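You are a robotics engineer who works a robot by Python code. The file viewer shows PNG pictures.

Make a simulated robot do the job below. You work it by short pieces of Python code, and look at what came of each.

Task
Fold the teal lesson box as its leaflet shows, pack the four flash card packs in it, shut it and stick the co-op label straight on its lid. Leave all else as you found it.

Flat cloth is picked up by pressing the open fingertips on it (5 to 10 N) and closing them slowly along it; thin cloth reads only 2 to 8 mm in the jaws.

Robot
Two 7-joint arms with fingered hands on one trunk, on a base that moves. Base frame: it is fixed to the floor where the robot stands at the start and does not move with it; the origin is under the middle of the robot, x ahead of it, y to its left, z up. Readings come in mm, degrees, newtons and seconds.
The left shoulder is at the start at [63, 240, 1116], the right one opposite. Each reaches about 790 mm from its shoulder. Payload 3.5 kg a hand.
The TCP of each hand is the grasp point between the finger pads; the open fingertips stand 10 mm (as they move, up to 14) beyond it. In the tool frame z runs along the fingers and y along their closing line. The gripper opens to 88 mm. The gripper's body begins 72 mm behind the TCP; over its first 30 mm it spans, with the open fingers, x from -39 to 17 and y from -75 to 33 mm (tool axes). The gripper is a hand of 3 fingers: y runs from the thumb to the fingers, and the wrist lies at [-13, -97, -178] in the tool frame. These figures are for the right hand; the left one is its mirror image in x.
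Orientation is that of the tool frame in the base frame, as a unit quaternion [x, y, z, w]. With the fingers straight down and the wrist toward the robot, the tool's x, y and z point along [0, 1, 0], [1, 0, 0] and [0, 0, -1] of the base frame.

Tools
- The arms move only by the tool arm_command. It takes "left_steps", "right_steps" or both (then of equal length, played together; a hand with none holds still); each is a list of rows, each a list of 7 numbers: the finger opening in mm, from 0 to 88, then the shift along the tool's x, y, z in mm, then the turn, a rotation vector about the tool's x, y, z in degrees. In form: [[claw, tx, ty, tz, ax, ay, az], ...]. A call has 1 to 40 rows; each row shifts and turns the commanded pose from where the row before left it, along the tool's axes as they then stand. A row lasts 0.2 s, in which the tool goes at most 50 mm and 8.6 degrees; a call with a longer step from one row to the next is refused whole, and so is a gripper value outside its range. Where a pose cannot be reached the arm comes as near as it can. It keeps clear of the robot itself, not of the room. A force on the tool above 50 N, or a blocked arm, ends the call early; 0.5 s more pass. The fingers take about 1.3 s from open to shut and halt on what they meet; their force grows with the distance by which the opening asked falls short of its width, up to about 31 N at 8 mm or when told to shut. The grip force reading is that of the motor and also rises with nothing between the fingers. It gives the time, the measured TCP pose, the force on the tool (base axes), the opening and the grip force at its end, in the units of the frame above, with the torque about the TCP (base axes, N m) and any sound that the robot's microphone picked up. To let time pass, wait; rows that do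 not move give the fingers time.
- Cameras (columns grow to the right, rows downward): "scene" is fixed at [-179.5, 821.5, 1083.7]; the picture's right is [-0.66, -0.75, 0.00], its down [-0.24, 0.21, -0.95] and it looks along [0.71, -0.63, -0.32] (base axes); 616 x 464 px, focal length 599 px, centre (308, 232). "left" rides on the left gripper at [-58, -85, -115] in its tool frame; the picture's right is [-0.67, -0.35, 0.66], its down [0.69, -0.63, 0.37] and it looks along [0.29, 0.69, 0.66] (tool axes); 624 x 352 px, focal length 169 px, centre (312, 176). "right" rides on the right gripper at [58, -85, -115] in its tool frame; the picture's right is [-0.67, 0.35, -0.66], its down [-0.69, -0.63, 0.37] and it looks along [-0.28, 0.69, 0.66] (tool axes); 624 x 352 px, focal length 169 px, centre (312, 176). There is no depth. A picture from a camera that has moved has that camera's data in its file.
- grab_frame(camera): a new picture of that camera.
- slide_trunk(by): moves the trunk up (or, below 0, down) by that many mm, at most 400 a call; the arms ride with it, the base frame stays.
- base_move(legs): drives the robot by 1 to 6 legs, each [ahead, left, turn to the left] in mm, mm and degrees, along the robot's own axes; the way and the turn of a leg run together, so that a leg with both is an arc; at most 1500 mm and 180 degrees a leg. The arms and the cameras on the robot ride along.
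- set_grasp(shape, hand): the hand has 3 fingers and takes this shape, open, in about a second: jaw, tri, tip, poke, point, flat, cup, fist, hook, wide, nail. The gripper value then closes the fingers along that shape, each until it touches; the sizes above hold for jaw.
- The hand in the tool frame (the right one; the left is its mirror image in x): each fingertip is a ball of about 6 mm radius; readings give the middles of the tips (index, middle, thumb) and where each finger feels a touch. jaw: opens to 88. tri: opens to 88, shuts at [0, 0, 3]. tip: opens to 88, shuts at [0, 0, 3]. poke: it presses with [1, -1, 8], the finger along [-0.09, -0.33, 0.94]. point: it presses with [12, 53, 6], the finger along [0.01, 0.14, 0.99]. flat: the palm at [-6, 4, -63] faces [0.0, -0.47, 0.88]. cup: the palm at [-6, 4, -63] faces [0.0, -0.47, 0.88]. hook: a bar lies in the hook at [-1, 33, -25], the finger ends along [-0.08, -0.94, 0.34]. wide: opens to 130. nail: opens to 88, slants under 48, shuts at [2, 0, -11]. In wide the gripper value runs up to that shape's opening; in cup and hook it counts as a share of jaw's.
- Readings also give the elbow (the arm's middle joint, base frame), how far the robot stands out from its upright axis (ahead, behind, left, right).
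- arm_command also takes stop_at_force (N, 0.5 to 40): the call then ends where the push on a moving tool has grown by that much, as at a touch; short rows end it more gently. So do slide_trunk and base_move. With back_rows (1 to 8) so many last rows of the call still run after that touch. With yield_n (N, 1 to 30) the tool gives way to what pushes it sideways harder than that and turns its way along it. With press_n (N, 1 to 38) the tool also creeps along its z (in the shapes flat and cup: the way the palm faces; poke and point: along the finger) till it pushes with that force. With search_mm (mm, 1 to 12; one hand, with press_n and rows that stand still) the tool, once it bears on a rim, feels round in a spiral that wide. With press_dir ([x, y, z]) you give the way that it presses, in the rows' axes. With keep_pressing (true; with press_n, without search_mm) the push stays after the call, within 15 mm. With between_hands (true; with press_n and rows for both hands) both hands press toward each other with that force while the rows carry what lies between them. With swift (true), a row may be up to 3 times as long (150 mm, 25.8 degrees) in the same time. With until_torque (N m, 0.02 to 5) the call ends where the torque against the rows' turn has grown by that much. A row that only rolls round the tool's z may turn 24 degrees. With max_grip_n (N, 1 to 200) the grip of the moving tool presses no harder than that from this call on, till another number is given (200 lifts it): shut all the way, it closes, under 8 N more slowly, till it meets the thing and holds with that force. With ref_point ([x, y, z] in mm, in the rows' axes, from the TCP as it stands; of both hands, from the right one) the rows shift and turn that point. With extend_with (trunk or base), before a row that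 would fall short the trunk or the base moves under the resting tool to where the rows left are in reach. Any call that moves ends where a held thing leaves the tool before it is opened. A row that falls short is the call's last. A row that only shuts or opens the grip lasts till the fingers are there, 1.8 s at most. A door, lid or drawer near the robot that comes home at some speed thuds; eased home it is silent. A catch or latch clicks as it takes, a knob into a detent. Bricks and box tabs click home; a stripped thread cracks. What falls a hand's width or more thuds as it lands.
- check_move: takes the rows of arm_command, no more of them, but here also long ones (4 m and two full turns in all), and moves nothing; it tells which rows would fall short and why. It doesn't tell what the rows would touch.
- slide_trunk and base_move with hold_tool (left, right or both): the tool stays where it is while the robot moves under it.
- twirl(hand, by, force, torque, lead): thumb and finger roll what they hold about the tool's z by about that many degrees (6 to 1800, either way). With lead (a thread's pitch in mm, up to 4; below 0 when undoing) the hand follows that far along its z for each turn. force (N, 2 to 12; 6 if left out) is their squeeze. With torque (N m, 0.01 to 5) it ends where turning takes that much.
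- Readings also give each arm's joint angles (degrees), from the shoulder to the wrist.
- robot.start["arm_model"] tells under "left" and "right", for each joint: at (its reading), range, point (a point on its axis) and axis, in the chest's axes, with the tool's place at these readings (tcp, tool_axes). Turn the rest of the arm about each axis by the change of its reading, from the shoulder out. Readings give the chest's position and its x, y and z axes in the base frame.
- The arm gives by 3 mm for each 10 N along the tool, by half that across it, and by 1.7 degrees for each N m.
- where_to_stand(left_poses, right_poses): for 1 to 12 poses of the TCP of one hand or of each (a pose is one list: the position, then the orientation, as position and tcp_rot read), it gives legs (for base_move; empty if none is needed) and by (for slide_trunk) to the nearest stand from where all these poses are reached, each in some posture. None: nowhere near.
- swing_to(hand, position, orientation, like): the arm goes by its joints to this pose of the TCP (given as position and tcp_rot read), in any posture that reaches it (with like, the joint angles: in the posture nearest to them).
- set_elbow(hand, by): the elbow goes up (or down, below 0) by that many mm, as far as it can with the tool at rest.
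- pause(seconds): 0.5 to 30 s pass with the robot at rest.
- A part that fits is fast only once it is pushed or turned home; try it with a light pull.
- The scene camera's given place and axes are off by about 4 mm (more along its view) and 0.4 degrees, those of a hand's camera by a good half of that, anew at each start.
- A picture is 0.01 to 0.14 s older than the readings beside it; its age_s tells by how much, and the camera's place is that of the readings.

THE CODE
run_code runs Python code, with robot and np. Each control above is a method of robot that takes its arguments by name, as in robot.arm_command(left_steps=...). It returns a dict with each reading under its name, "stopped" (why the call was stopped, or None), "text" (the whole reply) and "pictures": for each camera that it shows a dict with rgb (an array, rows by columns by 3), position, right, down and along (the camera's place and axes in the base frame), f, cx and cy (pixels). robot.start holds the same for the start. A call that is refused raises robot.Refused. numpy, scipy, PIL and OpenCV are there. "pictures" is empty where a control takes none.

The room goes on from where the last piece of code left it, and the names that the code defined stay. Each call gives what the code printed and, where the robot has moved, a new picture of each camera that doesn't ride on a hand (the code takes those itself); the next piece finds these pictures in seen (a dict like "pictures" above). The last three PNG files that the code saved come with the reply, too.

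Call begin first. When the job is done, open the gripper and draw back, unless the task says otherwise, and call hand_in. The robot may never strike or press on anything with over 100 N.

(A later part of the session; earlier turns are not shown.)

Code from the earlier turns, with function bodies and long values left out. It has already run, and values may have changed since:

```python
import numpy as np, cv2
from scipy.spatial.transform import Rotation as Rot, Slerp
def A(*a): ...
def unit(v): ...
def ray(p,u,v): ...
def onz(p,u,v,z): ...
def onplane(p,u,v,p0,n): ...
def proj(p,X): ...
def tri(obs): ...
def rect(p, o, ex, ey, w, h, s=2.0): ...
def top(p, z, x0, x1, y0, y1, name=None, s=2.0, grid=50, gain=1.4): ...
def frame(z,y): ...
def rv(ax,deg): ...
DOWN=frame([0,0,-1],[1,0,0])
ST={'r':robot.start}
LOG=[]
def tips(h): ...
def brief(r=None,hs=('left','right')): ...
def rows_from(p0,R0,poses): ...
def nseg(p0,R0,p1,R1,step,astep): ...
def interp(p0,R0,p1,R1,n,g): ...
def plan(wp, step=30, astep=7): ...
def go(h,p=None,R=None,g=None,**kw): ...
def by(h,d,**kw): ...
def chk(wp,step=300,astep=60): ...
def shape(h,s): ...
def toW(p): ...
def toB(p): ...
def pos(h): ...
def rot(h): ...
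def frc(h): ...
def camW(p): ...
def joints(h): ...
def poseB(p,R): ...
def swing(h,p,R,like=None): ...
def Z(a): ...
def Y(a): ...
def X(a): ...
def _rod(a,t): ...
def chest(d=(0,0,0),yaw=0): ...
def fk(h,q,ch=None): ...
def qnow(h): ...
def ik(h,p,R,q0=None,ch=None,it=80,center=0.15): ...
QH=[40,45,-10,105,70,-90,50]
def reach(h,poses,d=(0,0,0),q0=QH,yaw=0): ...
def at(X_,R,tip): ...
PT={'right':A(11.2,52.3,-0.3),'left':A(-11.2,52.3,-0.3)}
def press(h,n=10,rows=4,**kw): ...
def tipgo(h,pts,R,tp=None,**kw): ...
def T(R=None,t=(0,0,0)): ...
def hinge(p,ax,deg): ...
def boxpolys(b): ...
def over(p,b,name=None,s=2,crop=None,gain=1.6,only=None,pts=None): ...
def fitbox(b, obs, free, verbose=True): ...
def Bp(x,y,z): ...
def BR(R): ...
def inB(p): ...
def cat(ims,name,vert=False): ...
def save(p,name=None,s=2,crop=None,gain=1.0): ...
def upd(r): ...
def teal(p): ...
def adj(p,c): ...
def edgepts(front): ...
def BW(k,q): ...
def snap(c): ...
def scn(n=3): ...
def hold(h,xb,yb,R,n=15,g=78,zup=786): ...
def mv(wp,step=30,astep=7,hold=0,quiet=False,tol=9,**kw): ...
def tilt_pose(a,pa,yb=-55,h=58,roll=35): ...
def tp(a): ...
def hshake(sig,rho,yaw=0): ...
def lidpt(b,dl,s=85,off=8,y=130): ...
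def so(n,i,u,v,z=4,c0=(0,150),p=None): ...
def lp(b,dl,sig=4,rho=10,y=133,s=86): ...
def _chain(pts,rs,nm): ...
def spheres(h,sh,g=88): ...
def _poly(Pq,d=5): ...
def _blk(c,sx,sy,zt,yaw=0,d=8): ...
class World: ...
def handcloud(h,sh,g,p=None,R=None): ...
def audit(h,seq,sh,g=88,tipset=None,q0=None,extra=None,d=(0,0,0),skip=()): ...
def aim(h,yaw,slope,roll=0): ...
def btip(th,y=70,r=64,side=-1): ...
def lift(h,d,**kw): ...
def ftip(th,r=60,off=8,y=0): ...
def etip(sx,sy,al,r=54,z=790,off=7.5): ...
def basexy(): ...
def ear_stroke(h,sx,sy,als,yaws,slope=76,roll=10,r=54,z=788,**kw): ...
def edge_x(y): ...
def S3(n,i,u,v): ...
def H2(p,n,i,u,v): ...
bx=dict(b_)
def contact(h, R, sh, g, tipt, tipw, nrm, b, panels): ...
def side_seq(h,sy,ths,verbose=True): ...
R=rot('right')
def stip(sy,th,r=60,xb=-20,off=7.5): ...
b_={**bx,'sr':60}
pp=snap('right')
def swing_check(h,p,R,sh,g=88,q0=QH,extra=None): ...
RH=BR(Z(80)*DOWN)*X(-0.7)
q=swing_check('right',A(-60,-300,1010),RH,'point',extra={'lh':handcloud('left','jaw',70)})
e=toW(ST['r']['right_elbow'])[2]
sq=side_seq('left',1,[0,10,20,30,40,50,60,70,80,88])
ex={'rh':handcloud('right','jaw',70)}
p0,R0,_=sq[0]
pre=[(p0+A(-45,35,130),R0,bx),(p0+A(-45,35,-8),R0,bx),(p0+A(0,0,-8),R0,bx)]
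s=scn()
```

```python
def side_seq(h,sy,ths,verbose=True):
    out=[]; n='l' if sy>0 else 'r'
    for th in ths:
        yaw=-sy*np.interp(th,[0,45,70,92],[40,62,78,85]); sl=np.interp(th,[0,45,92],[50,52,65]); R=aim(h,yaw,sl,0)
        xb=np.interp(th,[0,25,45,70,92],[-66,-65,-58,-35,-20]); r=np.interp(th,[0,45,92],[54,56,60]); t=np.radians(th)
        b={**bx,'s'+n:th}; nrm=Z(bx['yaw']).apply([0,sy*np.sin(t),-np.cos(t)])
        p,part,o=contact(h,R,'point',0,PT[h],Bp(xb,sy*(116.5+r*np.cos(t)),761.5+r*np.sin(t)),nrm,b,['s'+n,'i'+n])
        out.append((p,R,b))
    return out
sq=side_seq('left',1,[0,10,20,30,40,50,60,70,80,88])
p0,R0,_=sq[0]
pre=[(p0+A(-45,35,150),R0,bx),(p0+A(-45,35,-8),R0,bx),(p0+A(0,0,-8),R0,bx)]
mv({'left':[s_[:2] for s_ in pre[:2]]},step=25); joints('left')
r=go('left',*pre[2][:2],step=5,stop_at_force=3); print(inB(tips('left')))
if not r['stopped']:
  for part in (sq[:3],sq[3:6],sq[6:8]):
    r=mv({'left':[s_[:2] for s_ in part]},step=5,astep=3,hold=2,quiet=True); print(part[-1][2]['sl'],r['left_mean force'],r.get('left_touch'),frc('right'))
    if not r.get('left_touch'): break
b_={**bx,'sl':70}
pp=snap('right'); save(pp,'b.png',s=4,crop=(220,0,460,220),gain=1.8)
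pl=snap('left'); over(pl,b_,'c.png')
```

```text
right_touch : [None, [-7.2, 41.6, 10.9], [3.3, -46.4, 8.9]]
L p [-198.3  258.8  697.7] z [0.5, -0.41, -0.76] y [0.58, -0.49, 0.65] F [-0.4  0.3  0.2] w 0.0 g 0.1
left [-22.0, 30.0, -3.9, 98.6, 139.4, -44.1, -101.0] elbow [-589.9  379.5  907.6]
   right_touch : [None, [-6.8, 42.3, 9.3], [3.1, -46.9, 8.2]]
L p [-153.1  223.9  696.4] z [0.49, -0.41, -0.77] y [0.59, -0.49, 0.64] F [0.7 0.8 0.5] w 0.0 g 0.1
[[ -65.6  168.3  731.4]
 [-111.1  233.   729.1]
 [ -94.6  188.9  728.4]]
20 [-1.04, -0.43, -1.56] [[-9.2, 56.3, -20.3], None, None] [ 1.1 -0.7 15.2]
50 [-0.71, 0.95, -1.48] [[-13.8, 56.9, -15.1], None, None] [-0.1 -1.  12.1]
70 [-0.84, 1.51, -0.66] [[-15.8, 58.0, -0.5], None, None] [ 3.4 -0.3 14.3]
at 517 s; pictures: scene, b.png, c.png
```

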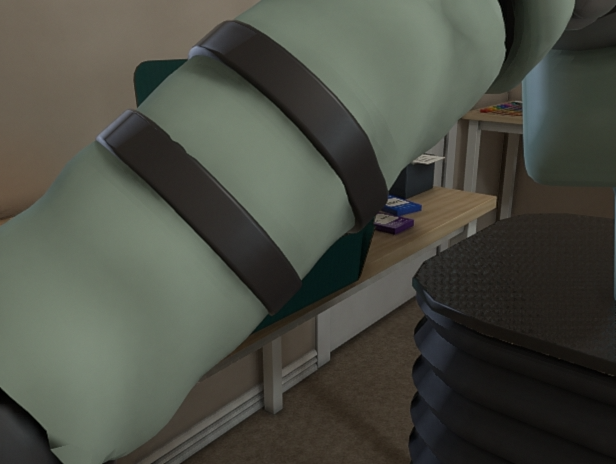

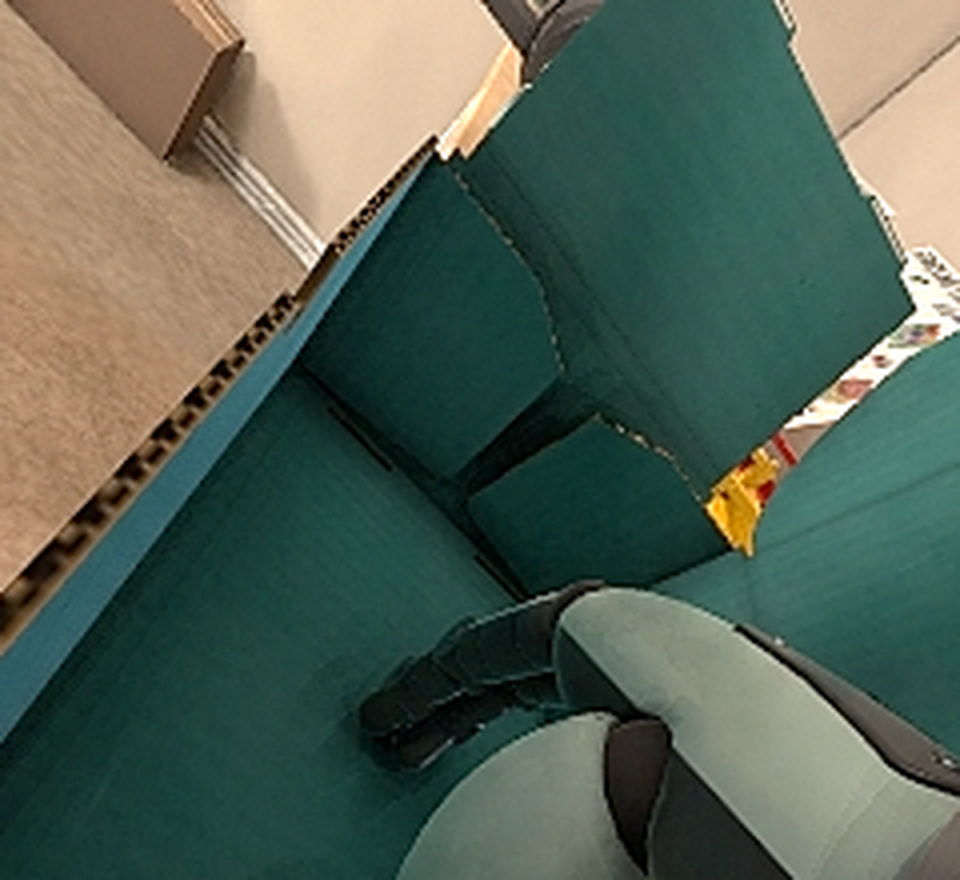

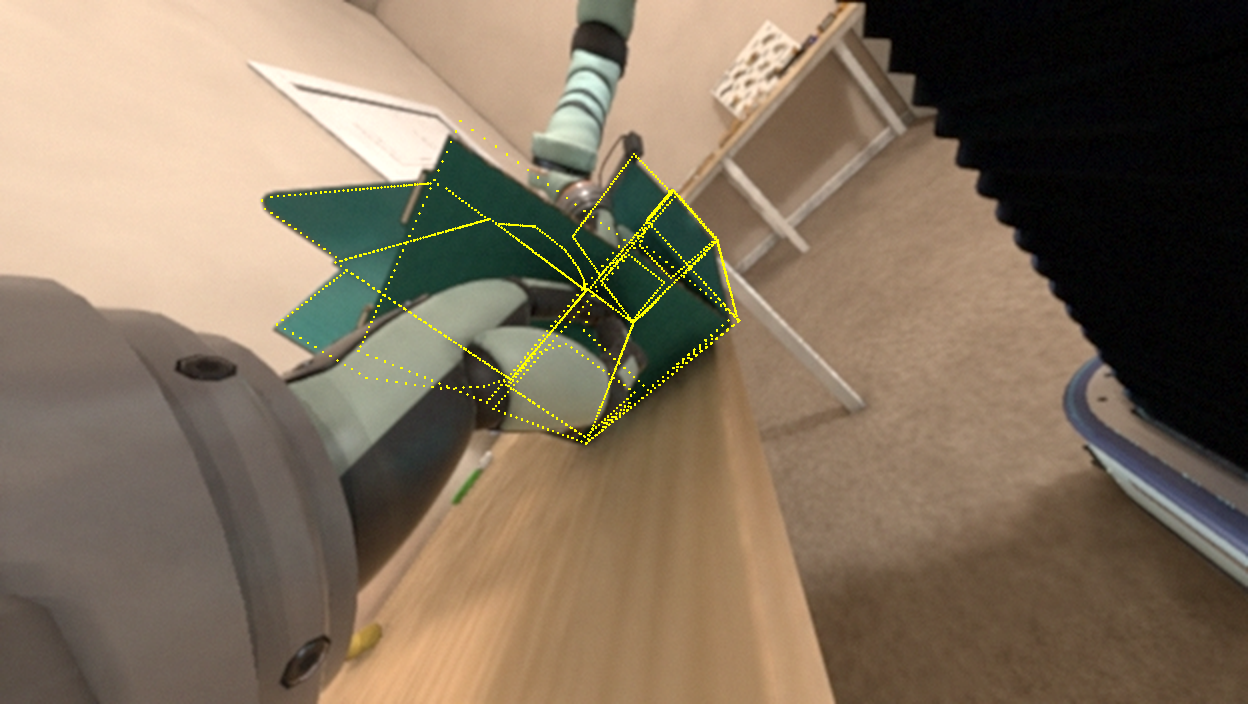

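```python
r=mv({'left':[s_[:2] for s_ in sq[8:]]},step=4,astep=3,hold=2,quiet=True); print(r['left_mean force'],r.get('left_touch'),inB(tips('left')[0]))
R=rot('left')
r=tipgo('left',[stip(1,90.5)],R,step=2,hold=2,quiet=True); print(r['left_mean force'],inB(tips('left')[0]))
pp=snap('right'); a=over(pp,{**bx,'sl':90,'efl':90,'ebl':90},s=2)
r=tipgo('left',[stip(1,80),stip(1,70),stip(1,60),stip(1,55,off=20)],R,step=5,quiet=True,tol=14)
tipgo('left',[Bp(-10,235,850)],aim('left',-88,75,0),quiet=True); joints('left')
by('left',[0,30,30],quiet=True)
shape('left','jaw'); bx.update(sl=63,efl=86,ebl=86)
pl=snap('left'); over(pl,bx,'c.png'); a.save('a.png')
def roll_seq(h,sy,rows,verbose=True,xb=-2):
    out=[]; n='l' if sy>0 else 'r'
    for sd,ph,r,pit,g in rows:
        a0=np.radians(sd-90); a1=a0+np.radians(ph/2); a2=a0+np.radians(ph); dv=lambda a:A(np.sin(a),np.cos(a))
        n2=A(-np.cos(a2),np.sin(a2)); F=77.5*dv(a0)+6.5*dv(a1)+r*dv(a2)
        R=aim(h,-sy*90,90-pit,0); b={**bx,'s'+n:sd,'i'+n:ph}
        if sd>85: b['ef'+n]=b['eb'+n]=90
        tipt=A(0,6+g/2,3)
        if ph<100:
            p,part,o=contact(h,R,'jaw',g,tipt,Bp(xb,sy*(116.5-F[0]),761.5+F[1]),Z(bx['yaw']).apply([0,-sy*n2[0],n2[1]]),b,['i'+n])
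        else:
            F=F+7.5*n2; p=at(Bp(xb,sy*(116.5-F[0]),761.5+F[1]),R,tipt); part,o='',7.5
        th=inB(p+R.apply([0,-6-g/2,3]))
        if verbose: print(sd,ph,part,o,'thumb u,w',round(116.5-sy*th[1],1),round(th[2]-761.5,1))
        out.append((p,R,b,g))
    return out
ROWS=[(63,0,52,35,58),(75,12,52,35,58),(85,24,52,35,58),(90,32,52,35,58),(90,45,50,35,58),(90,60,48,35,58),(90,75,48,35,58),(90,90,48,31,58),(90,105,50,26,58),(90,120,50,15,50),(90,135,50,8,43),(90,150,50,0,33),(90,165,50,0,22),(90,178,50,0,11)]
rs=roll_seq('left',1,ROWS)
q=qnow('left')
for p_,R_,b_,g_ in rs:
    q=audit('left',[(p_,R_,b_)],'jaw',g_,q0=q,extra=ex,tipset=[A(-5,6+g_/2,3),A(9,6+g_/2,3),A(0,-6-g_/2,3)])
```

```text
[-0.33, 1.48, -0.01] [[-15.2, 59.4, 3.2], None, None] [-25.  125.1 823.3]
[-0.87, 1.36, 0.55] [-20.2 124.5 822.4]
left [31.3, 67.7, -30.6, 84.7, 147.8, -84.0, -62.0] elbow [-339.7  497.  1039.9]
63 0 middle 13.0 thumb u,w -130.7 75.1
75 12 index 7.5 thumb u,w -88.6 92.7
85 24 index 7.5 thumb u,w -53.5 95.1
90 32 index 7.5 thumb u,w -34.4 91.7
90 45 index 7.5 thumb u,w -24.8 84.0
90 60 index 7.5 thumb u,w -16.3 73.5
90 75 index 7.5 thumb u,w -9.0 62.2
90 90 index 7.5 thumb u,w -7.4 53.5
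90 105  7.5 thumb u,w -7.5 45.1
90 120  7.5 thumb u,w -7.2 46.2
90 135  7.5 thumb u,w -7.8 42.3
90 150  7.5 thumb u,w -7.2 39.6
90 165  7.5 thumb u,w -7.4 32.0
90 178  7.5 thumb u,w -7.3 27.9
[-66 241 859] q [  25   41   -3   82  147 -107  -47] err 0 0 elbz 933 (2.0, 'middle', 'il')
[-66 198 877] q [  25   40   -5   89  142 -100  -44] err 0 0 elbz 928 (3.0, 'middle', 'il')
[-66 163 879] q [ 26  37  -8  92 137 -95 -43] err 0 0 elbz 922 (9.0, 'middle', 'il')
[-66 144 876] q [ 27  36 -10  93 134 -93 -43] err 0 0 elbz 917 (13.0, 'middle', 'il')
[-66 135 868] q [ 27  35 -11  93 132 -92 -44] err 0 0 elbz 914 (15.0, 'middle', 'il')
[-66 126 858] q [ 27  33 -12  92 131 -91 -45] err 0 0 elbz 909 (17.0, 'middle', 'il')
[-66 119 846] q [ 27  32 -12  91 129 -90 -46] err 0 0 elbz 905 (13.0, 'thumb', 'sl')
[-66 116 836] q [ 28  33 -15  91 126 -88 -46] err 0 0 elbz 909 (11.0, 'thumb', 'sl')
[-66 114 825] q [ 29  35 -19  92 122 -85 -44] err 0 0 elbz 917 (10.0, 'thumb', 'sl')
[-66 115 819] q [ 35  41 -29  96 115 -80 -37] err 0 0 elbz 946 (9.0, 'thumb', 'sl')
[-66 118 811] q [ 39  45 -37  97 111 -77 -32] err 0 0 elbz 965 (9.0, 'thumb', 'sl')
[-66 122 804] q [ 45  47 -45  99 106 -76 -25] err 0 0 elbz 988 (8.0, 'thumb', 'sl')
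[-66 127 796] q [ 44  47 -45  98 106 -76 -27] err 0 0 elbz 986 (9.0, 'thumb', 'sl')
[-66 133 792] q [ 43  48 -44  97 106 -76 -28] err 0 0 elbz 984 (10.0, 'palm', 'il')
at 527 s; pictures: scene, c.png, a.png
```

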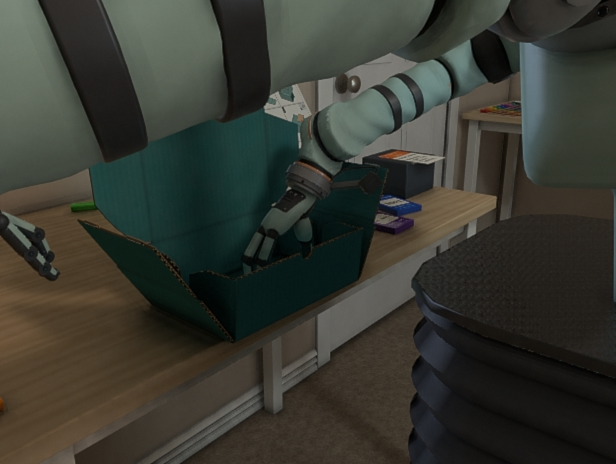

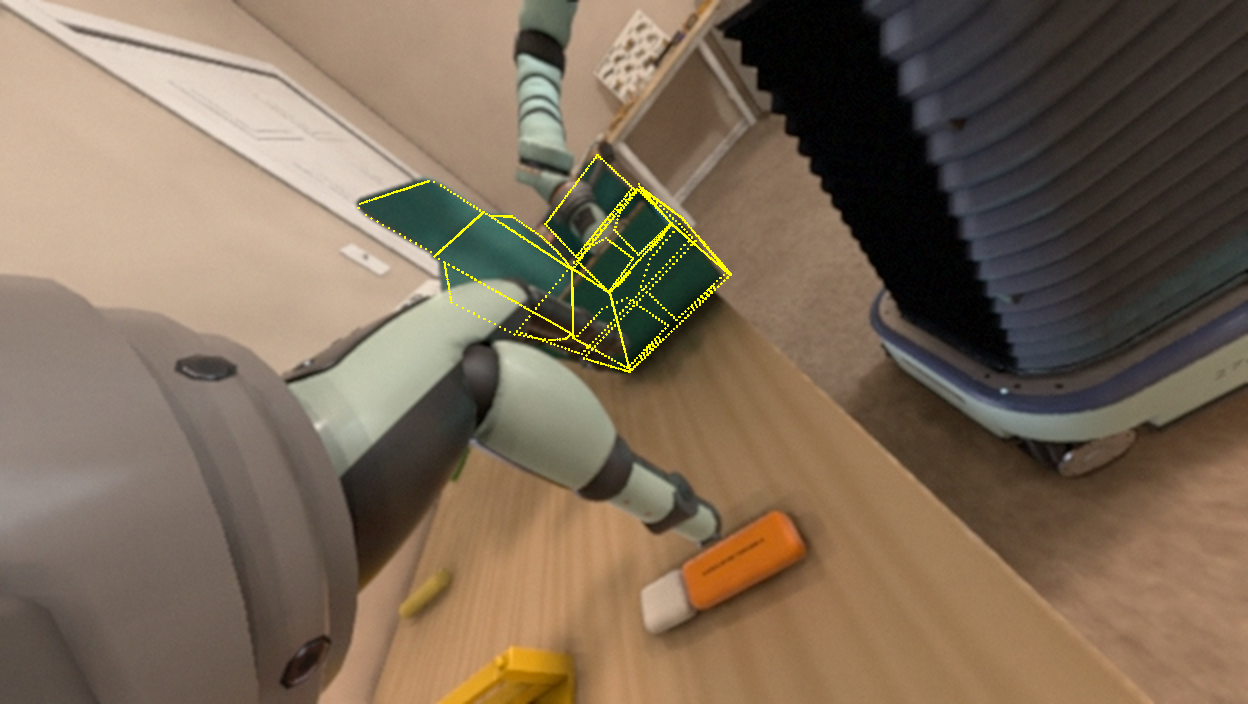

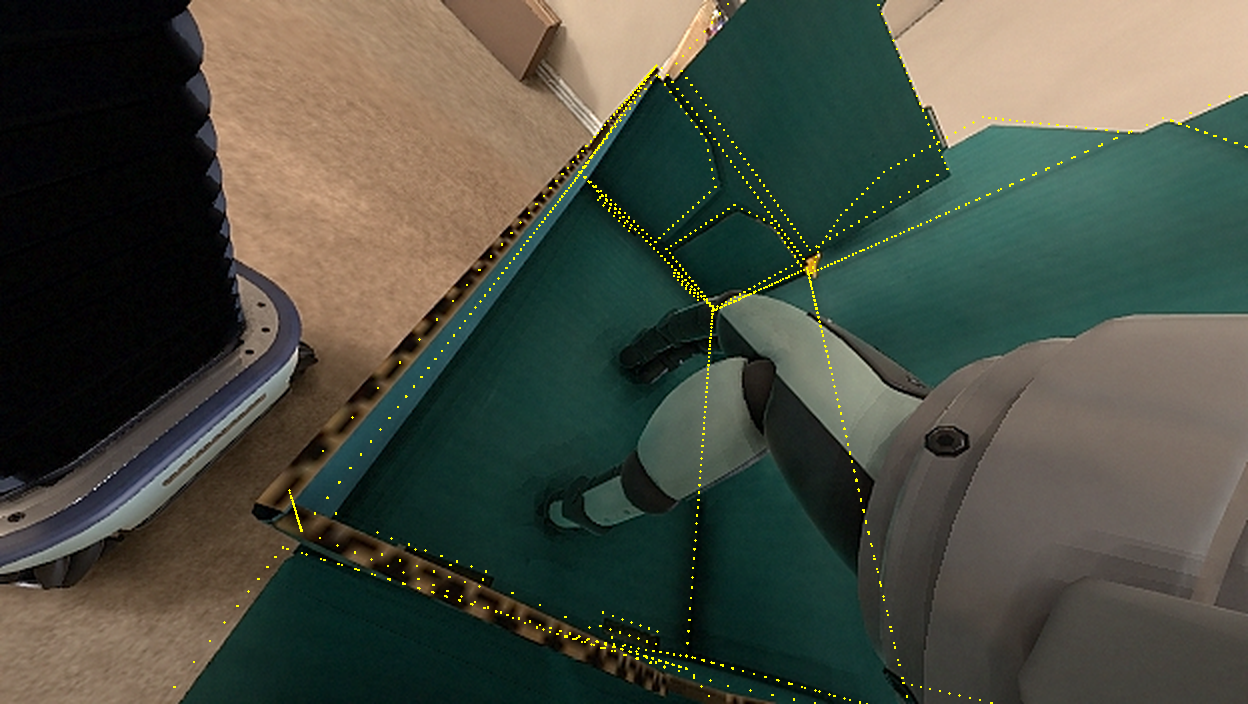

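```python
p_,R_,_,g_=rs[0]
go('left',p_+A(0,25,0),R_,g=58,hold=2,quiet=True); print(ST['r']['left_fingertips'])
ims=[]
for part in (rs[:4],rs[4:6],rs[6:8]):
    r=mv({'left':[(a,b,g) for a,b,_,g in part]},step=5,astep=2,hold=2,quiet=True); print(part[-1][2]['il'],r['left_mean force'],r.get('left_touch'),frc('right'))
    pp=snap('right'); ims.append(over(pp,part[-1][2],s=2.2,crop=(270,0,500,200),only=['sl','il']))
cat(ims,'a.png')
pl=snap('left'); over(pl,rs[7][2],'c.png')
```

```text
[[-5.3, 34.9, 2.8], [8.6, 35.4, 2.6], [0.3, -35.1, 3.3]]
32 [-0.61, 2.01, -0.1] [[-8.5, 37.5, 10.0], None, None] [-0.1 -0.4 15. ]
60 [0.85, 0.74, 2.05] [None, [7.9, 36.0, 10.5], None] [-0.2  0.6 14.2]
90 [-0.18, 0.43, 2.05] [None, [9.5, 35.4, 9.7], None] [-0.8  1.2 14. ]
at 540 s; pictures: scene, a.png, c.png
```

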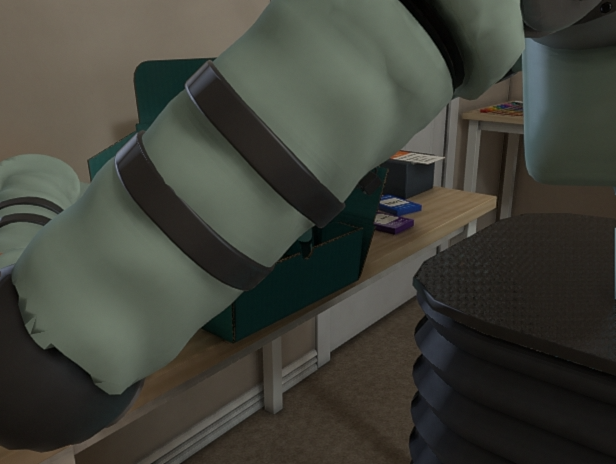

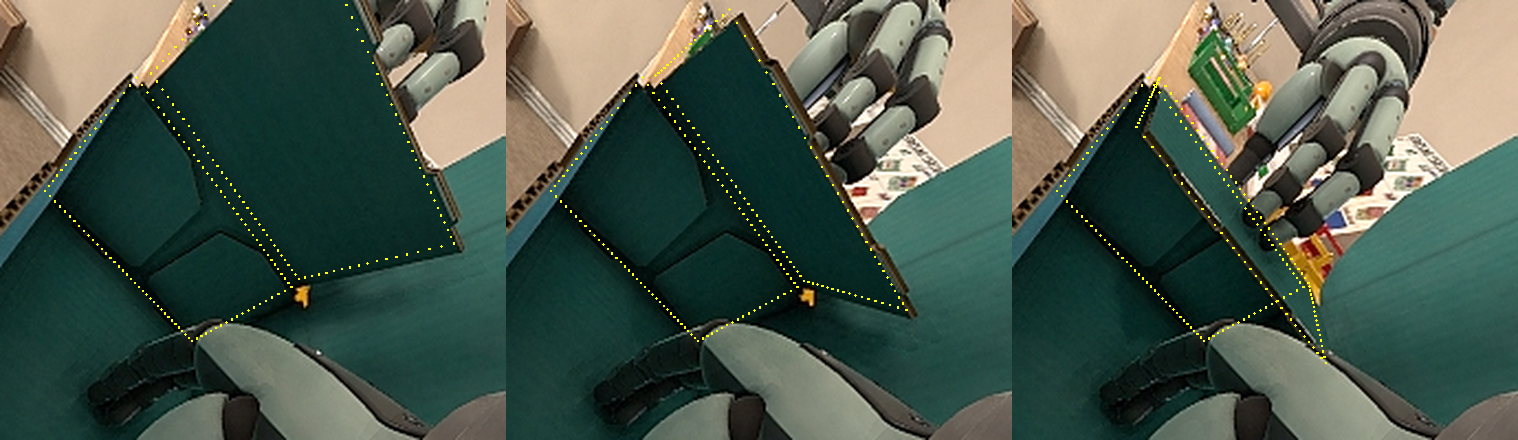

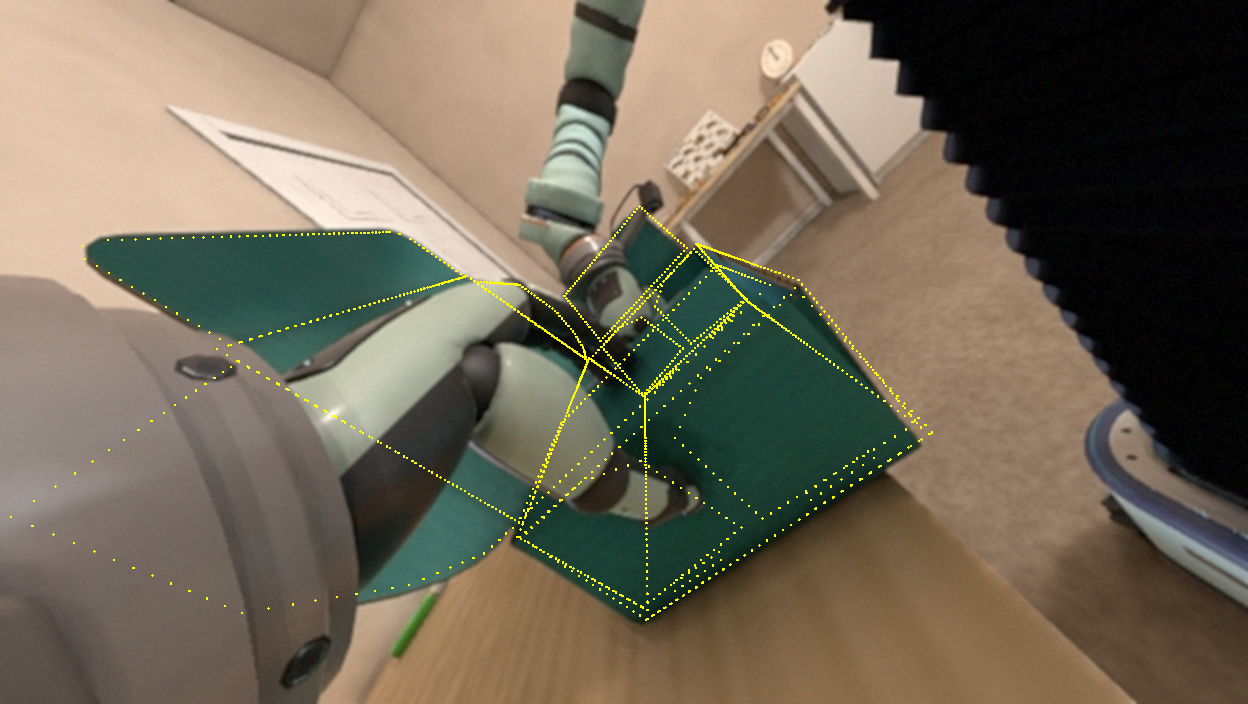

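```python
RA=np.array(ROWS[8:],float)
def rows_g(gs): return [tuple(np.interp(-g,-RA[:,4],RA[:,k]) for k in range(5)) for g in gs]
r=mv({'left':[(a,b,g) for a,b,_,g in rs[8:9]]},step=4,astep=2,hold=2,quiet=True,max_grip_n=10); print(105,r['left_mean force'],r.get('left_touch'))
ims=[]
for gs in ([54,50,46.5,43],[39.6,36.2,32.8],[29.2,25.6,22]):
    part=roll_seq('left',1,rows_g(gs),False)
    r=mv({'left':[(a,b,g) for a,b,_,g in part]},step=12,astep=8,hold=3,quiet=True); print(round(part[-1][2]['il']),r['left_mean force'],r.get('left_touch'),r['left_gripper_width'],r['left_grasp_force'],frc('right'))
    pp=snap('right'); ims.append(over(pp,part[-1][2],s=2.5,crop=(270,10,460,210),only=['sl','il']))
    if np.linalg.norm(r['left_mean force'])>8: break
cat(ims,'a.png')
pl=snap('left'); save(pl,'c.png',gain=1.6)
```

```text
105 [0.59, 0.07, 1.28] [[-4.7, 32.0, 6.8], [10.1, 33.9, 8.3], None]
135 [-0.42, -0.17, 2.12] [[-5.2, 21.8, 5.9], [9.3, 22.0, 5.8], [0.5, -20.2, 2.4]] 38.5 1.0 [-0.2  1.5 15.3]
150 [0.69, -0.05, 1.46] [[-5.5, 17.1, 4.7], [9.4, 16.9, 5.9], [0.2, -14.5, 2.8]] 30.4 1.3 [-0.6  1.1 14.9]
165 [1.12, 0.41, 8.01] [[-3.0, 14.3, 4.6], [8.9, 14.3, 3.1], [0.5, -11.3, 2.6]] 24.3 9.2 [-0.2  1.2 14.6]
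at 547 s; pictures: scene, a.png, c.png
```

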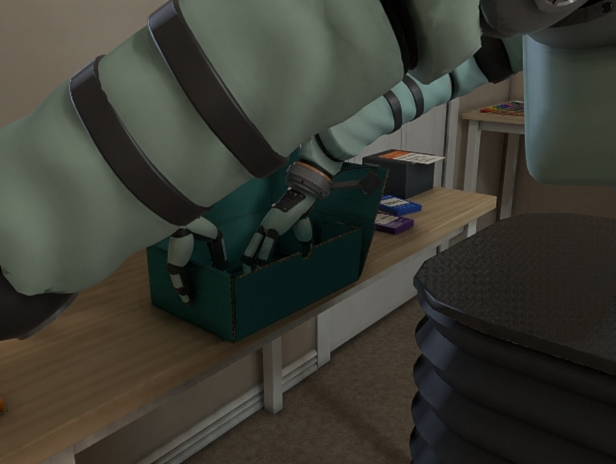

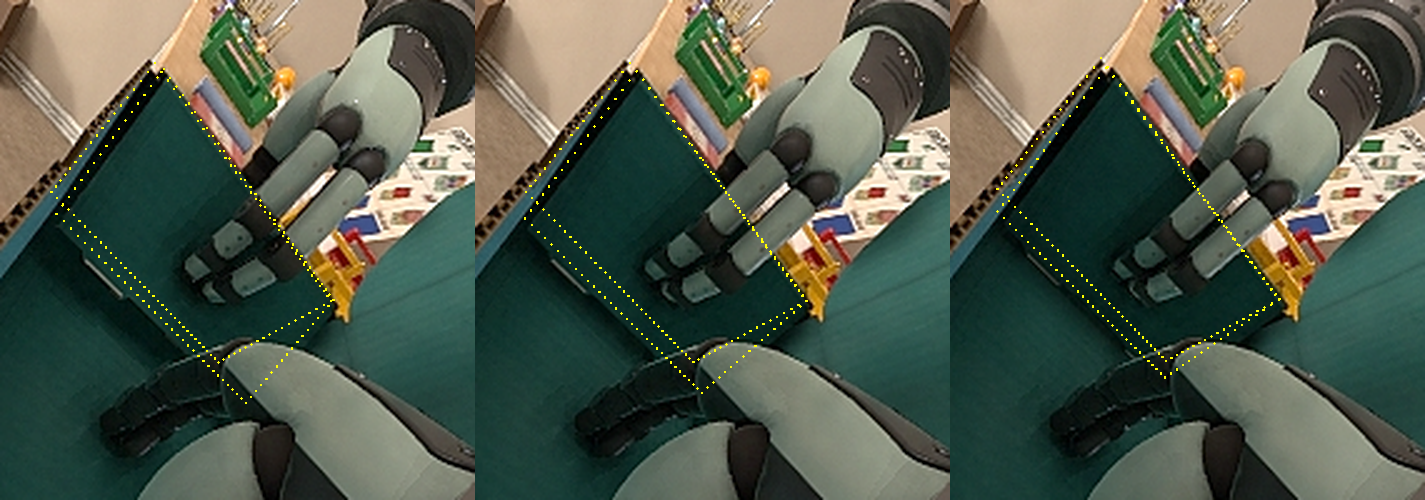

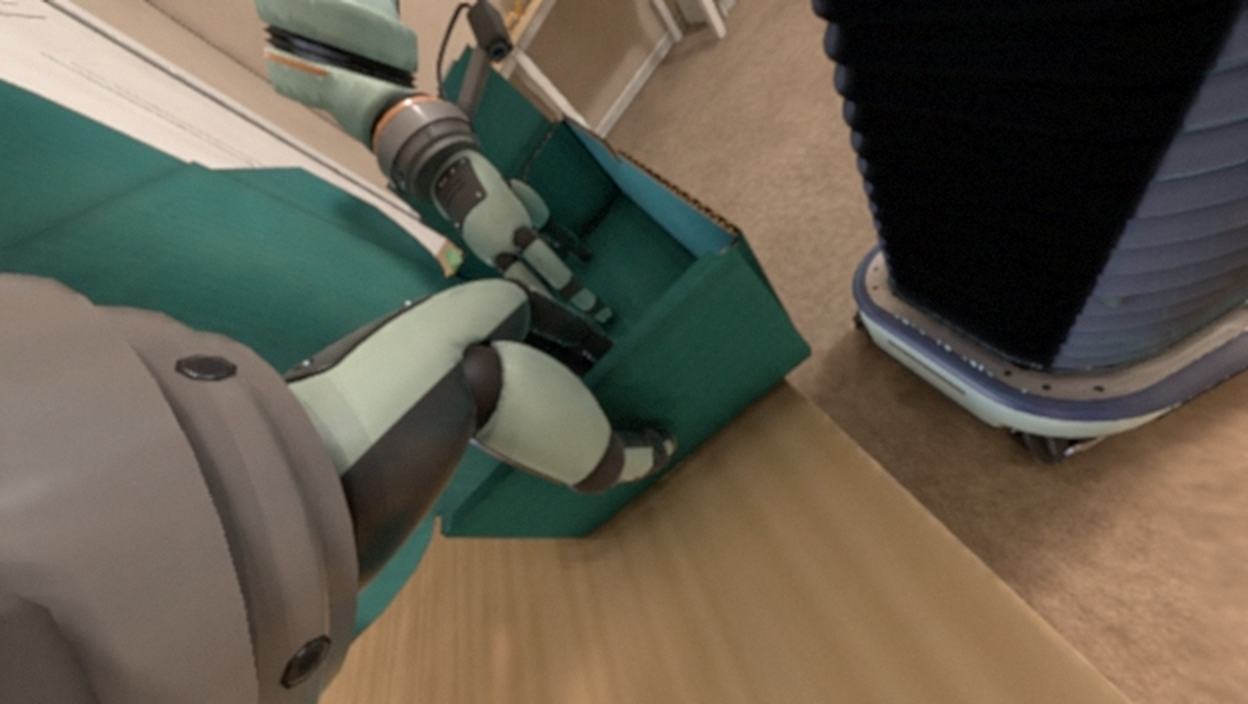

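```python
def squeeze(h,sy,gs,n=25,z=None):
    z=pos(h)[2]+2 if z is None else z
    for g in gs:
        w=max(g,9.5); p=Bp(-2,sy*(116.5+1.5-w/2),z)
        r=go(h,p,None,g,step=10,hold=3,quiet=True,max_grip_n=n)
        print(g,r[h+'_mean force'],r.get(h+'_touch'),r[h+'_gripper_width'],r[h+'_grasp_force'],[l for l in r['text'].split('\n') if 'sound' in l or 'click' in l or 'heard' in l])
    return r
r=squeeze('left',1,[18,13,8,3],n=22)
pp=snap('right'); save(pp,'a.png',s=5,crop=(260,10,460,210),gain=1.9)
```

```text
18 [-1.18, -5.0, 1.86] [[-4.9, 13.4, 4.4], [9.1, 13.4, 3.6], [-1.0, -9.1, 0.3]] 21.0 13.7 []
13 [-0.04, -8.11, 2.2] [[-5.0, 14.9, 4.2], [10.6, 15.2, 5.0], [0.3, -7.2, 0.7]] 20.1 21.5 []
8 [0.84, -9.38, 1.9] [[-4.7, 15.2, 4.6], [10.1, 14.9, 5.1], [-0.1, -7.2, 0.8]] 20.0 21.9 []
3 [1.2, -9.63, 1.4] [[-4.9, 15.4, 4.1], [9.1, 15.6, 4.1], [0.0, -7.3, 1.1]] 20.4 21.8 []
at 551 s; pictures: scene, a.png
```

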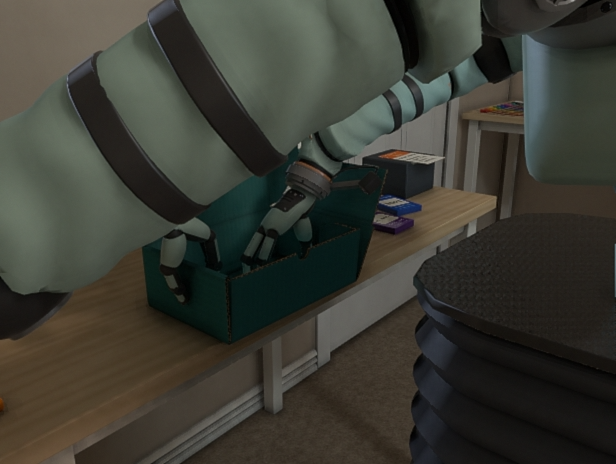

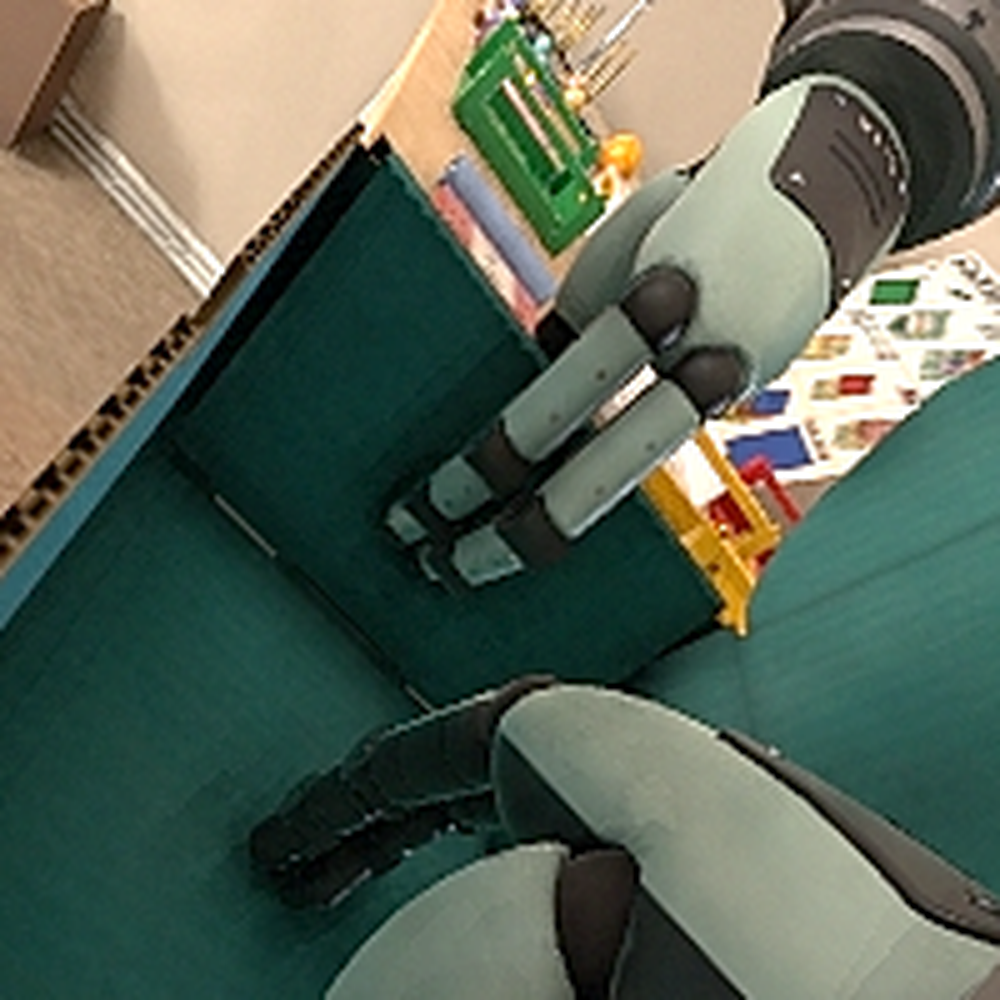

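```python
def heard(r): return [l for l in r['text'].split('\n') if any(w in l for w in('sound','click','heard','micro'))]
p=pos('left'); print(inB(p))
r=go('left',p+A(0,-7,0),None,30,step=4,hold=4,quiet=True); print(r['left_mean force'],r.get('left_touch'),r['left_gripper_width'],r['left_grasp_force'])
r=go('left',pos('left')+A(0,0,-12),step=2,stop_at_force=5,quiet=True); print(inB(pos('left')),frc('left'),r.get('left_touch'),r['left_gripper_width'],r['left_grasp_force'])
pp=snap('right'); a=save(pp,s=4,crop=(260,10,460,210),gain=1.9)
r=go('left',pos('left')+A(0,4,0),None,0,step=2,hold=6,quiet=True,max_grip_n=200); print(r['left_mean force'],r.get('left_touch'),r['left_gripper_width'],r['left_grasp_force'],heard(r))
pp=snap('right'); b=save(pp,s=4,crop=(260,10,460,210),gain=1.9); cat([a,b],'a.png')
```

```text
[ -1.8 112.7 799.1]
[-0.1, 0.86, 0.29] None 29.4 0.0
[  0.  109.5 786.1] [ 0.6 -1.   0.3] None 30.7 0.0
[0.16, 0.7, 0.45] [[-6.0, 8.5, 0.8], [7.5, 9.1, 0.3], [-0.6, -0.9, 0.1]] 14.7 31.2 []
at 559 s; pictures: scene, a.png
```

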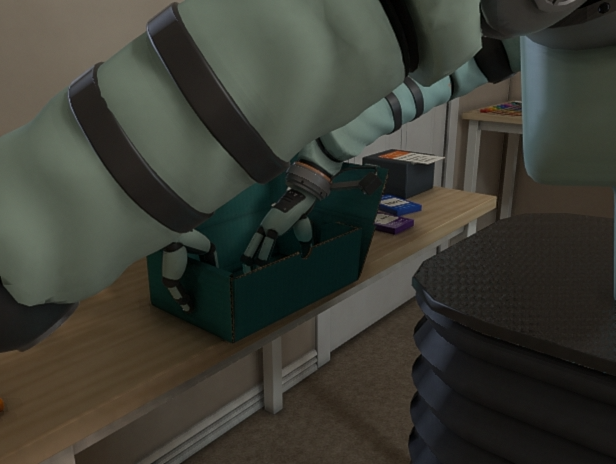

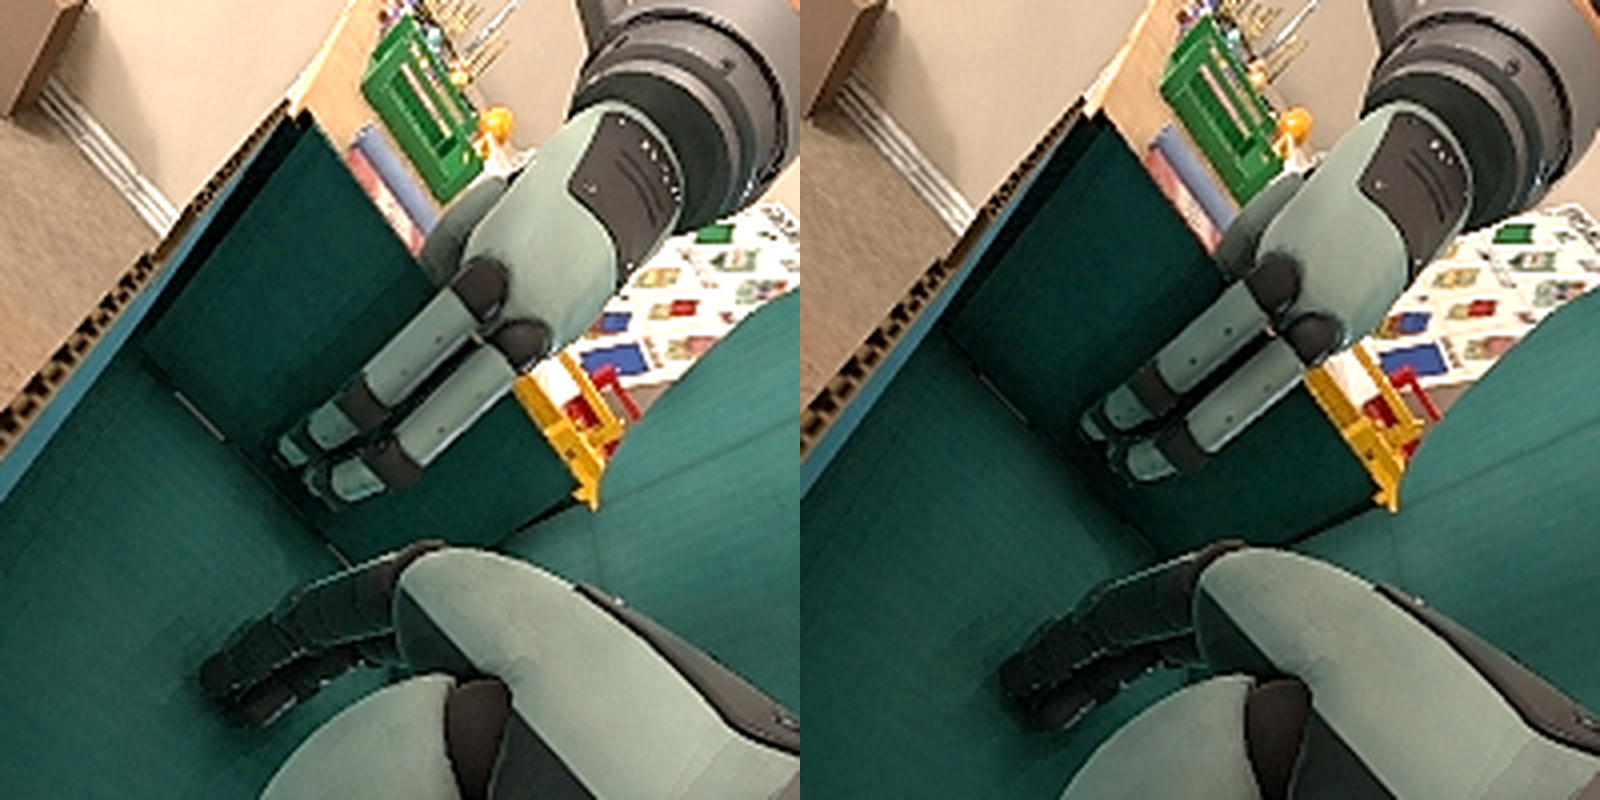

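```python
print(r['text'])
print([ (i,[l for l in t.split('\n') if any(w in l.lower() for w in('sound','click','heard','micro','thud'))]) for i,t in enumerate(LOG) if any(w in t.lower() for w in('sound','click','heard','micro','thud'))])
r=go('left',g=45,hold=4,quiet=True); print(r.get('left_touch'))
lift('left',90)
pp=snap('right'); over(pp,{**bx,'sl':90,'il':180},'a.png',s=5,crop=(260,10,460,210),gain=1.9,only=['sl','il','slot1l','slot-1l'])
pl=snap('left'); save(pl,'c.png',gain=1.6)
```

```text
time_s: 558.8
left_position: [379.8, 503.1, 783.5]
left_tcp_rot: [0.998, 0.07, -0.002, -0.004]
left_force: [0.3, 3.7, 0.3]
left_mean force: [0.16, 0.7, 0.45]
left_moment: [-0.01, 0.02, 0.03]
left_gripper_width: 14.7
left_grasp_force: 31.2
left_shape: jaw
left_fingertips: [[-6.0, 12.5, 0.9], [8.2, 12.9, 1.2], [-1.0, -4.0, 0.8]]
left_touch: [[-6.0, 8.5, 0.8], [7.5, 9.1, 0.3], [-0.6, -0.9, 0.1]]
left_joint angles: [41.5, 46.6, -42.4, 96.5, 105.8, -77.7, -29.1]
left_elbow: [134.1, 748.1, 977.8]
right_position: [403.4, 349.3, 772.4]
right_tcp_rot: [0.014, 1.0, 0.004, 0.001]
right_force: [-0.1, -0.8, 14.0]
right_mean force: [-0.21, 1.63, 14.71]
right_still pressing with: 14
right_moment: [-0.12, 0.0, 0.0]
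right_gripper_width: 68.9
right_grasp_force: 0.9
right_shape: jaw
right_fingertips: [[4.7, 39.9, 2.6], [-9.6, 39.7, 2.1], [0.2, -41.5, 1.6]]
right_touch: [-, [-6.9, 40.5, 9.2], [3.0, -48.2, 7.7]]
right_joint angles: [70.6, 41.5, -84.4, 94.5, 90.7, -38.6, -6.4]
right_elbow: [331.6, -7.4, 1056.0]
left joints allow a turn about the tool's z of: [210.0, -150.0]
trunk travel left (down, up): [-225.0, 230.0]
robot x, y, heading: [-42.5, 299.4, 7.7]
stands out: [520.0, 249.0, 498.0, 425.0]
chest position: [-31.3, 305.3, 1149.0]
chest axes: [[0.9808, 0.1342, -0.1413], [-0.1357, 0.9907, -0.0012], [0.1399, 0.0204, 0.99]]
[]
None
at 564 s; pictures: scene, a.png, c.png
```

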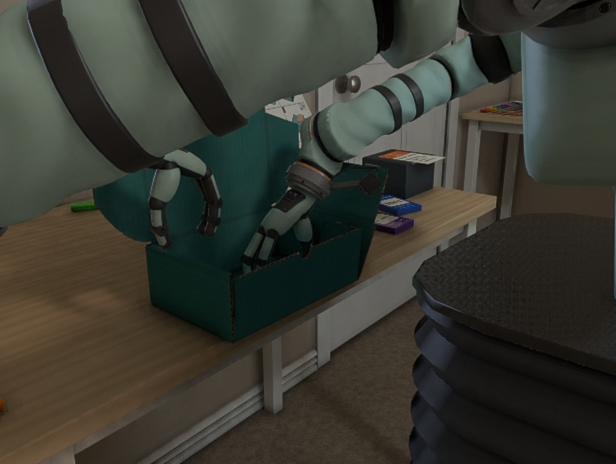

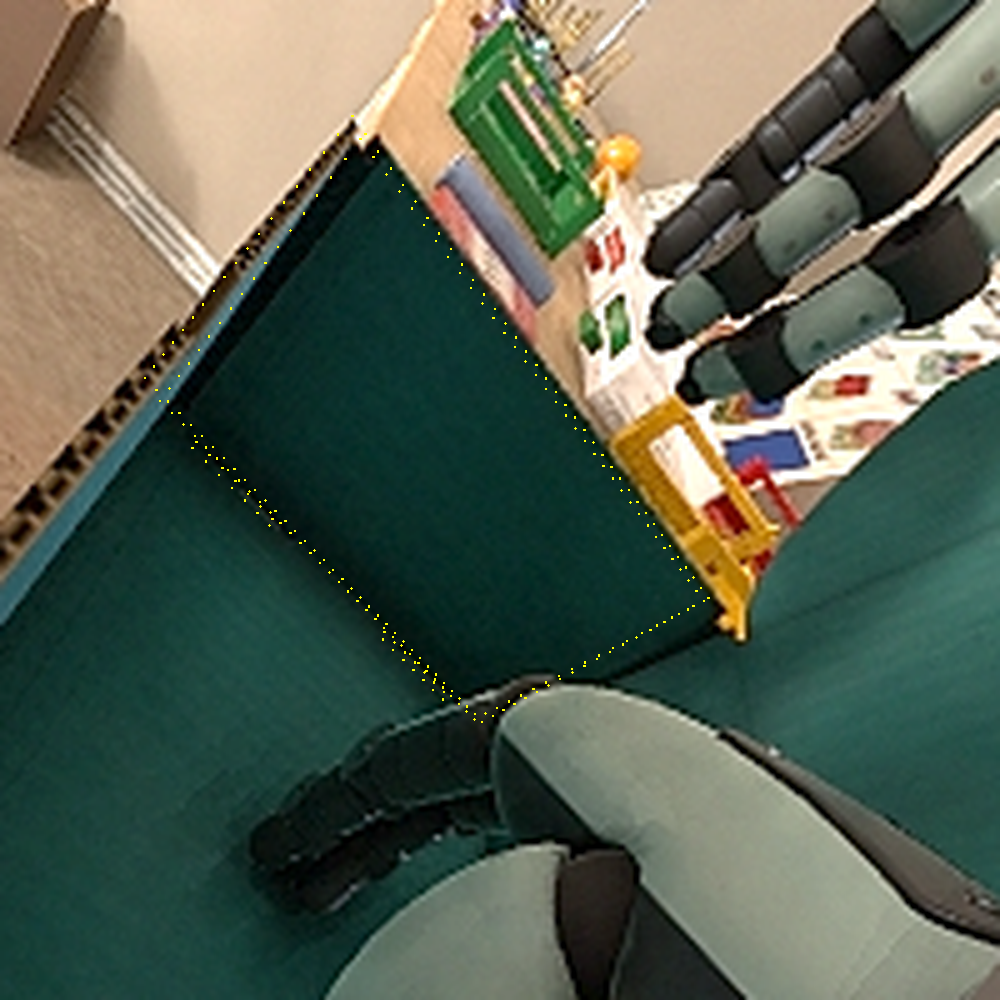

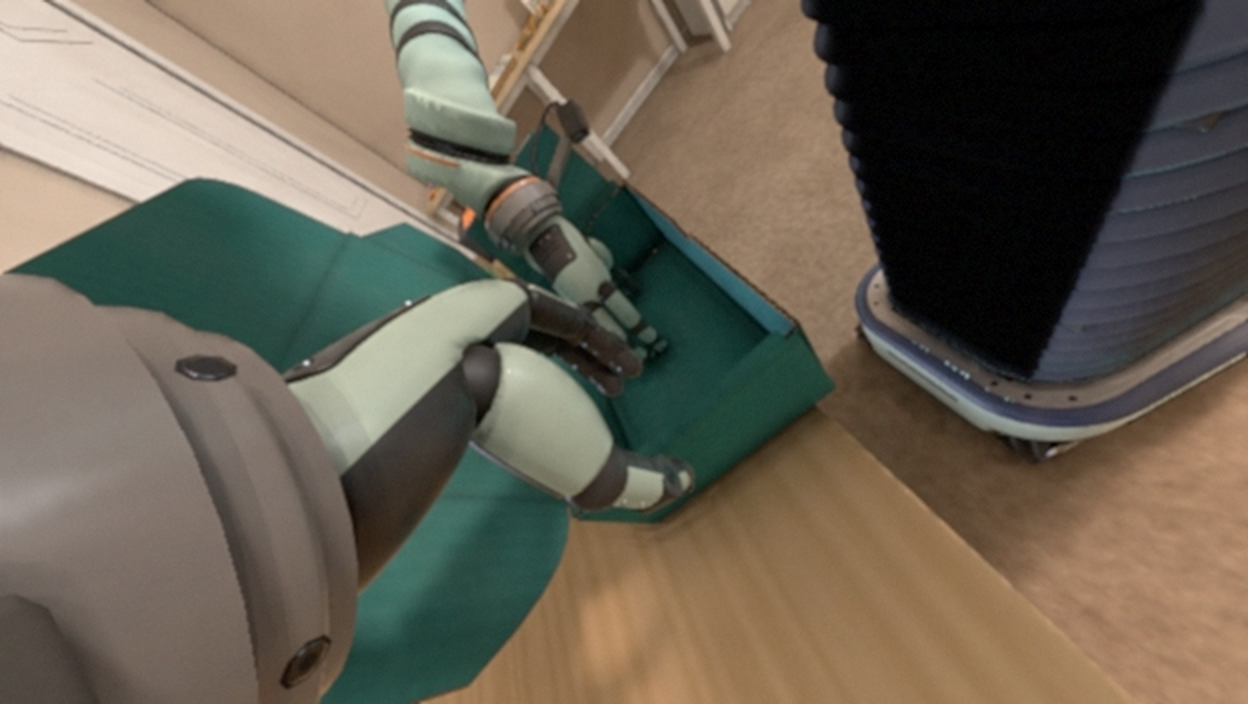

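```python
import collections
print(collections.Counter(l.split(':')[0][:50] for t in LOG for l in t.split('\n')))
print(LOG[-3]); 
ps=[snap('right') for i in range(6)]; acc=np.mean([q['rgb'].astype(float) for q in ps],0)
pp=dict(ps[-1]); pp['rgb']=np.clip(acc*2.2,0,255).astype(np.uint8)
save(pp,'a.png',s=9,crop=(280,75,380,165))
```

```text
Counter({'time_s': 214, 'left_position': 214, 'left_tcp_rot': 214, 'left_force': 214, 'left_moment': 214, 'left_gripper_width': 214, 'left_grasp_force': 214, 'left_shape': 214, 'left_fingertips': 214, 'left_joint angles': 214, 'left_elbow': 214, 'right_position': 214, 'right_tcp_rot': 214, 'right_force': 214, 'right_moment': 214, 'right_gripper_width': 214, 'right_grasp_force': 214, 'right_shape': 214, 'right_fingertips': 214, 'right_joint angles': 214, 'right_elbow': 214, 'trunk travel left (down, up)': 214, 'robot x, y, heading': 214, 'stands out': 214, 'chest position': 214, 'chest axes': 214, "left joints allow a turn about the tool's z of": 118, 'right_touch': 114, "right joints allow a turn about the tool's z of": 103, 'left_mean force': 94, 'right_mean force': 94, 'left_touch': 94, 'right_still pressing with': 74, 'left_still pressing with': 52, 'stopped in row 7 (left hand)': 5, 'right hand out of reach, approached as far as the ': 3, 'left hand out of reach, approached as far as the a': 3, 'stopped in row 7 (right hand)': 3, 'stopped in row 8 (left hand)': 2, 'stopped in row 6 (right hand)': 2, 'stopped in row 1 (left hand)': 1, 'stopped in row 5 (left hand)': 1, 'stopped in row 6 (left hand)': 1, 'stopped in row 8 (right hand)': 1, 'stopped in row 3 (left hand)': 1, 'heard': 1})
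time_s: 562.0
left_position: [379.8, 503.5, 783.6]
left_tcp_rot: [0.998, 0.069, -0.002, -0.002]
left_force: [0.0, -0.4, -0.5]
left_mean force: [0.11, 0.31, 0.13]
left_moment: [0.05, -0.02, -0.02]
left_gripper_width: 44.6
left_grasp_force: 0.1
left_shape: jaw
left_fingertips: [[-5.1, 28.5, 3.0], [8.5, 30.0, 3.0], [-0.2, -29.2, 1.8]]
left_joint angles: [41.4, 46.7, -42.3, 96.3, 106.0, -77.7, -29.4]
left_elbow: [132.3, 751.6, 979.6]
right_position: [402.4, 347.7, 771.5]
right_tcp_rot: [0.014, 1.0, 0.004, 0.001]
right_force: [-0.5, 1.0, 14.8]
right_mean force: [0.17, 0.81, 14.56]
right_still pressing with: 14
right_moment: [-0.19, -0.03, -0.03]
right_gripper_width: 69.0
right_grasp_force: 0.9
right_shape: jaw
right_fingertips: [[4.7, 39.9, 2.6], [-8.7, 39.6, 2.4], [-0.3, -42.3, 2.6]]
right_touch: [-, [-6.9, 39.9, 8.7], [2.9, -47.2, 8.2]]
right_joint angles: [70.6, 41.4, -84.4, 94.5, 90.7, -38.6, -6.4]
right_elbow: [331.6, -7.4, 1056.0]
left joints allow a turn about the tool's z of: [210.0, -150.0]
trunk travel left (down, up): [-226.0, 229.0]
robot x, y, heading: [-42.5, 299.4, 7.7]
stands out: [520.0, 249.0, 498.0, 425.0]
chest position: [-31.5, 304.6, 1149.0]
chest axes: [[0.9809, 0.1342, -0.141], [-0.1356, 0.9908, -0.0007], [0.1396, 0.0198, 0.99]]
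heard: click, click
at 564 s; pictures: a.png
```

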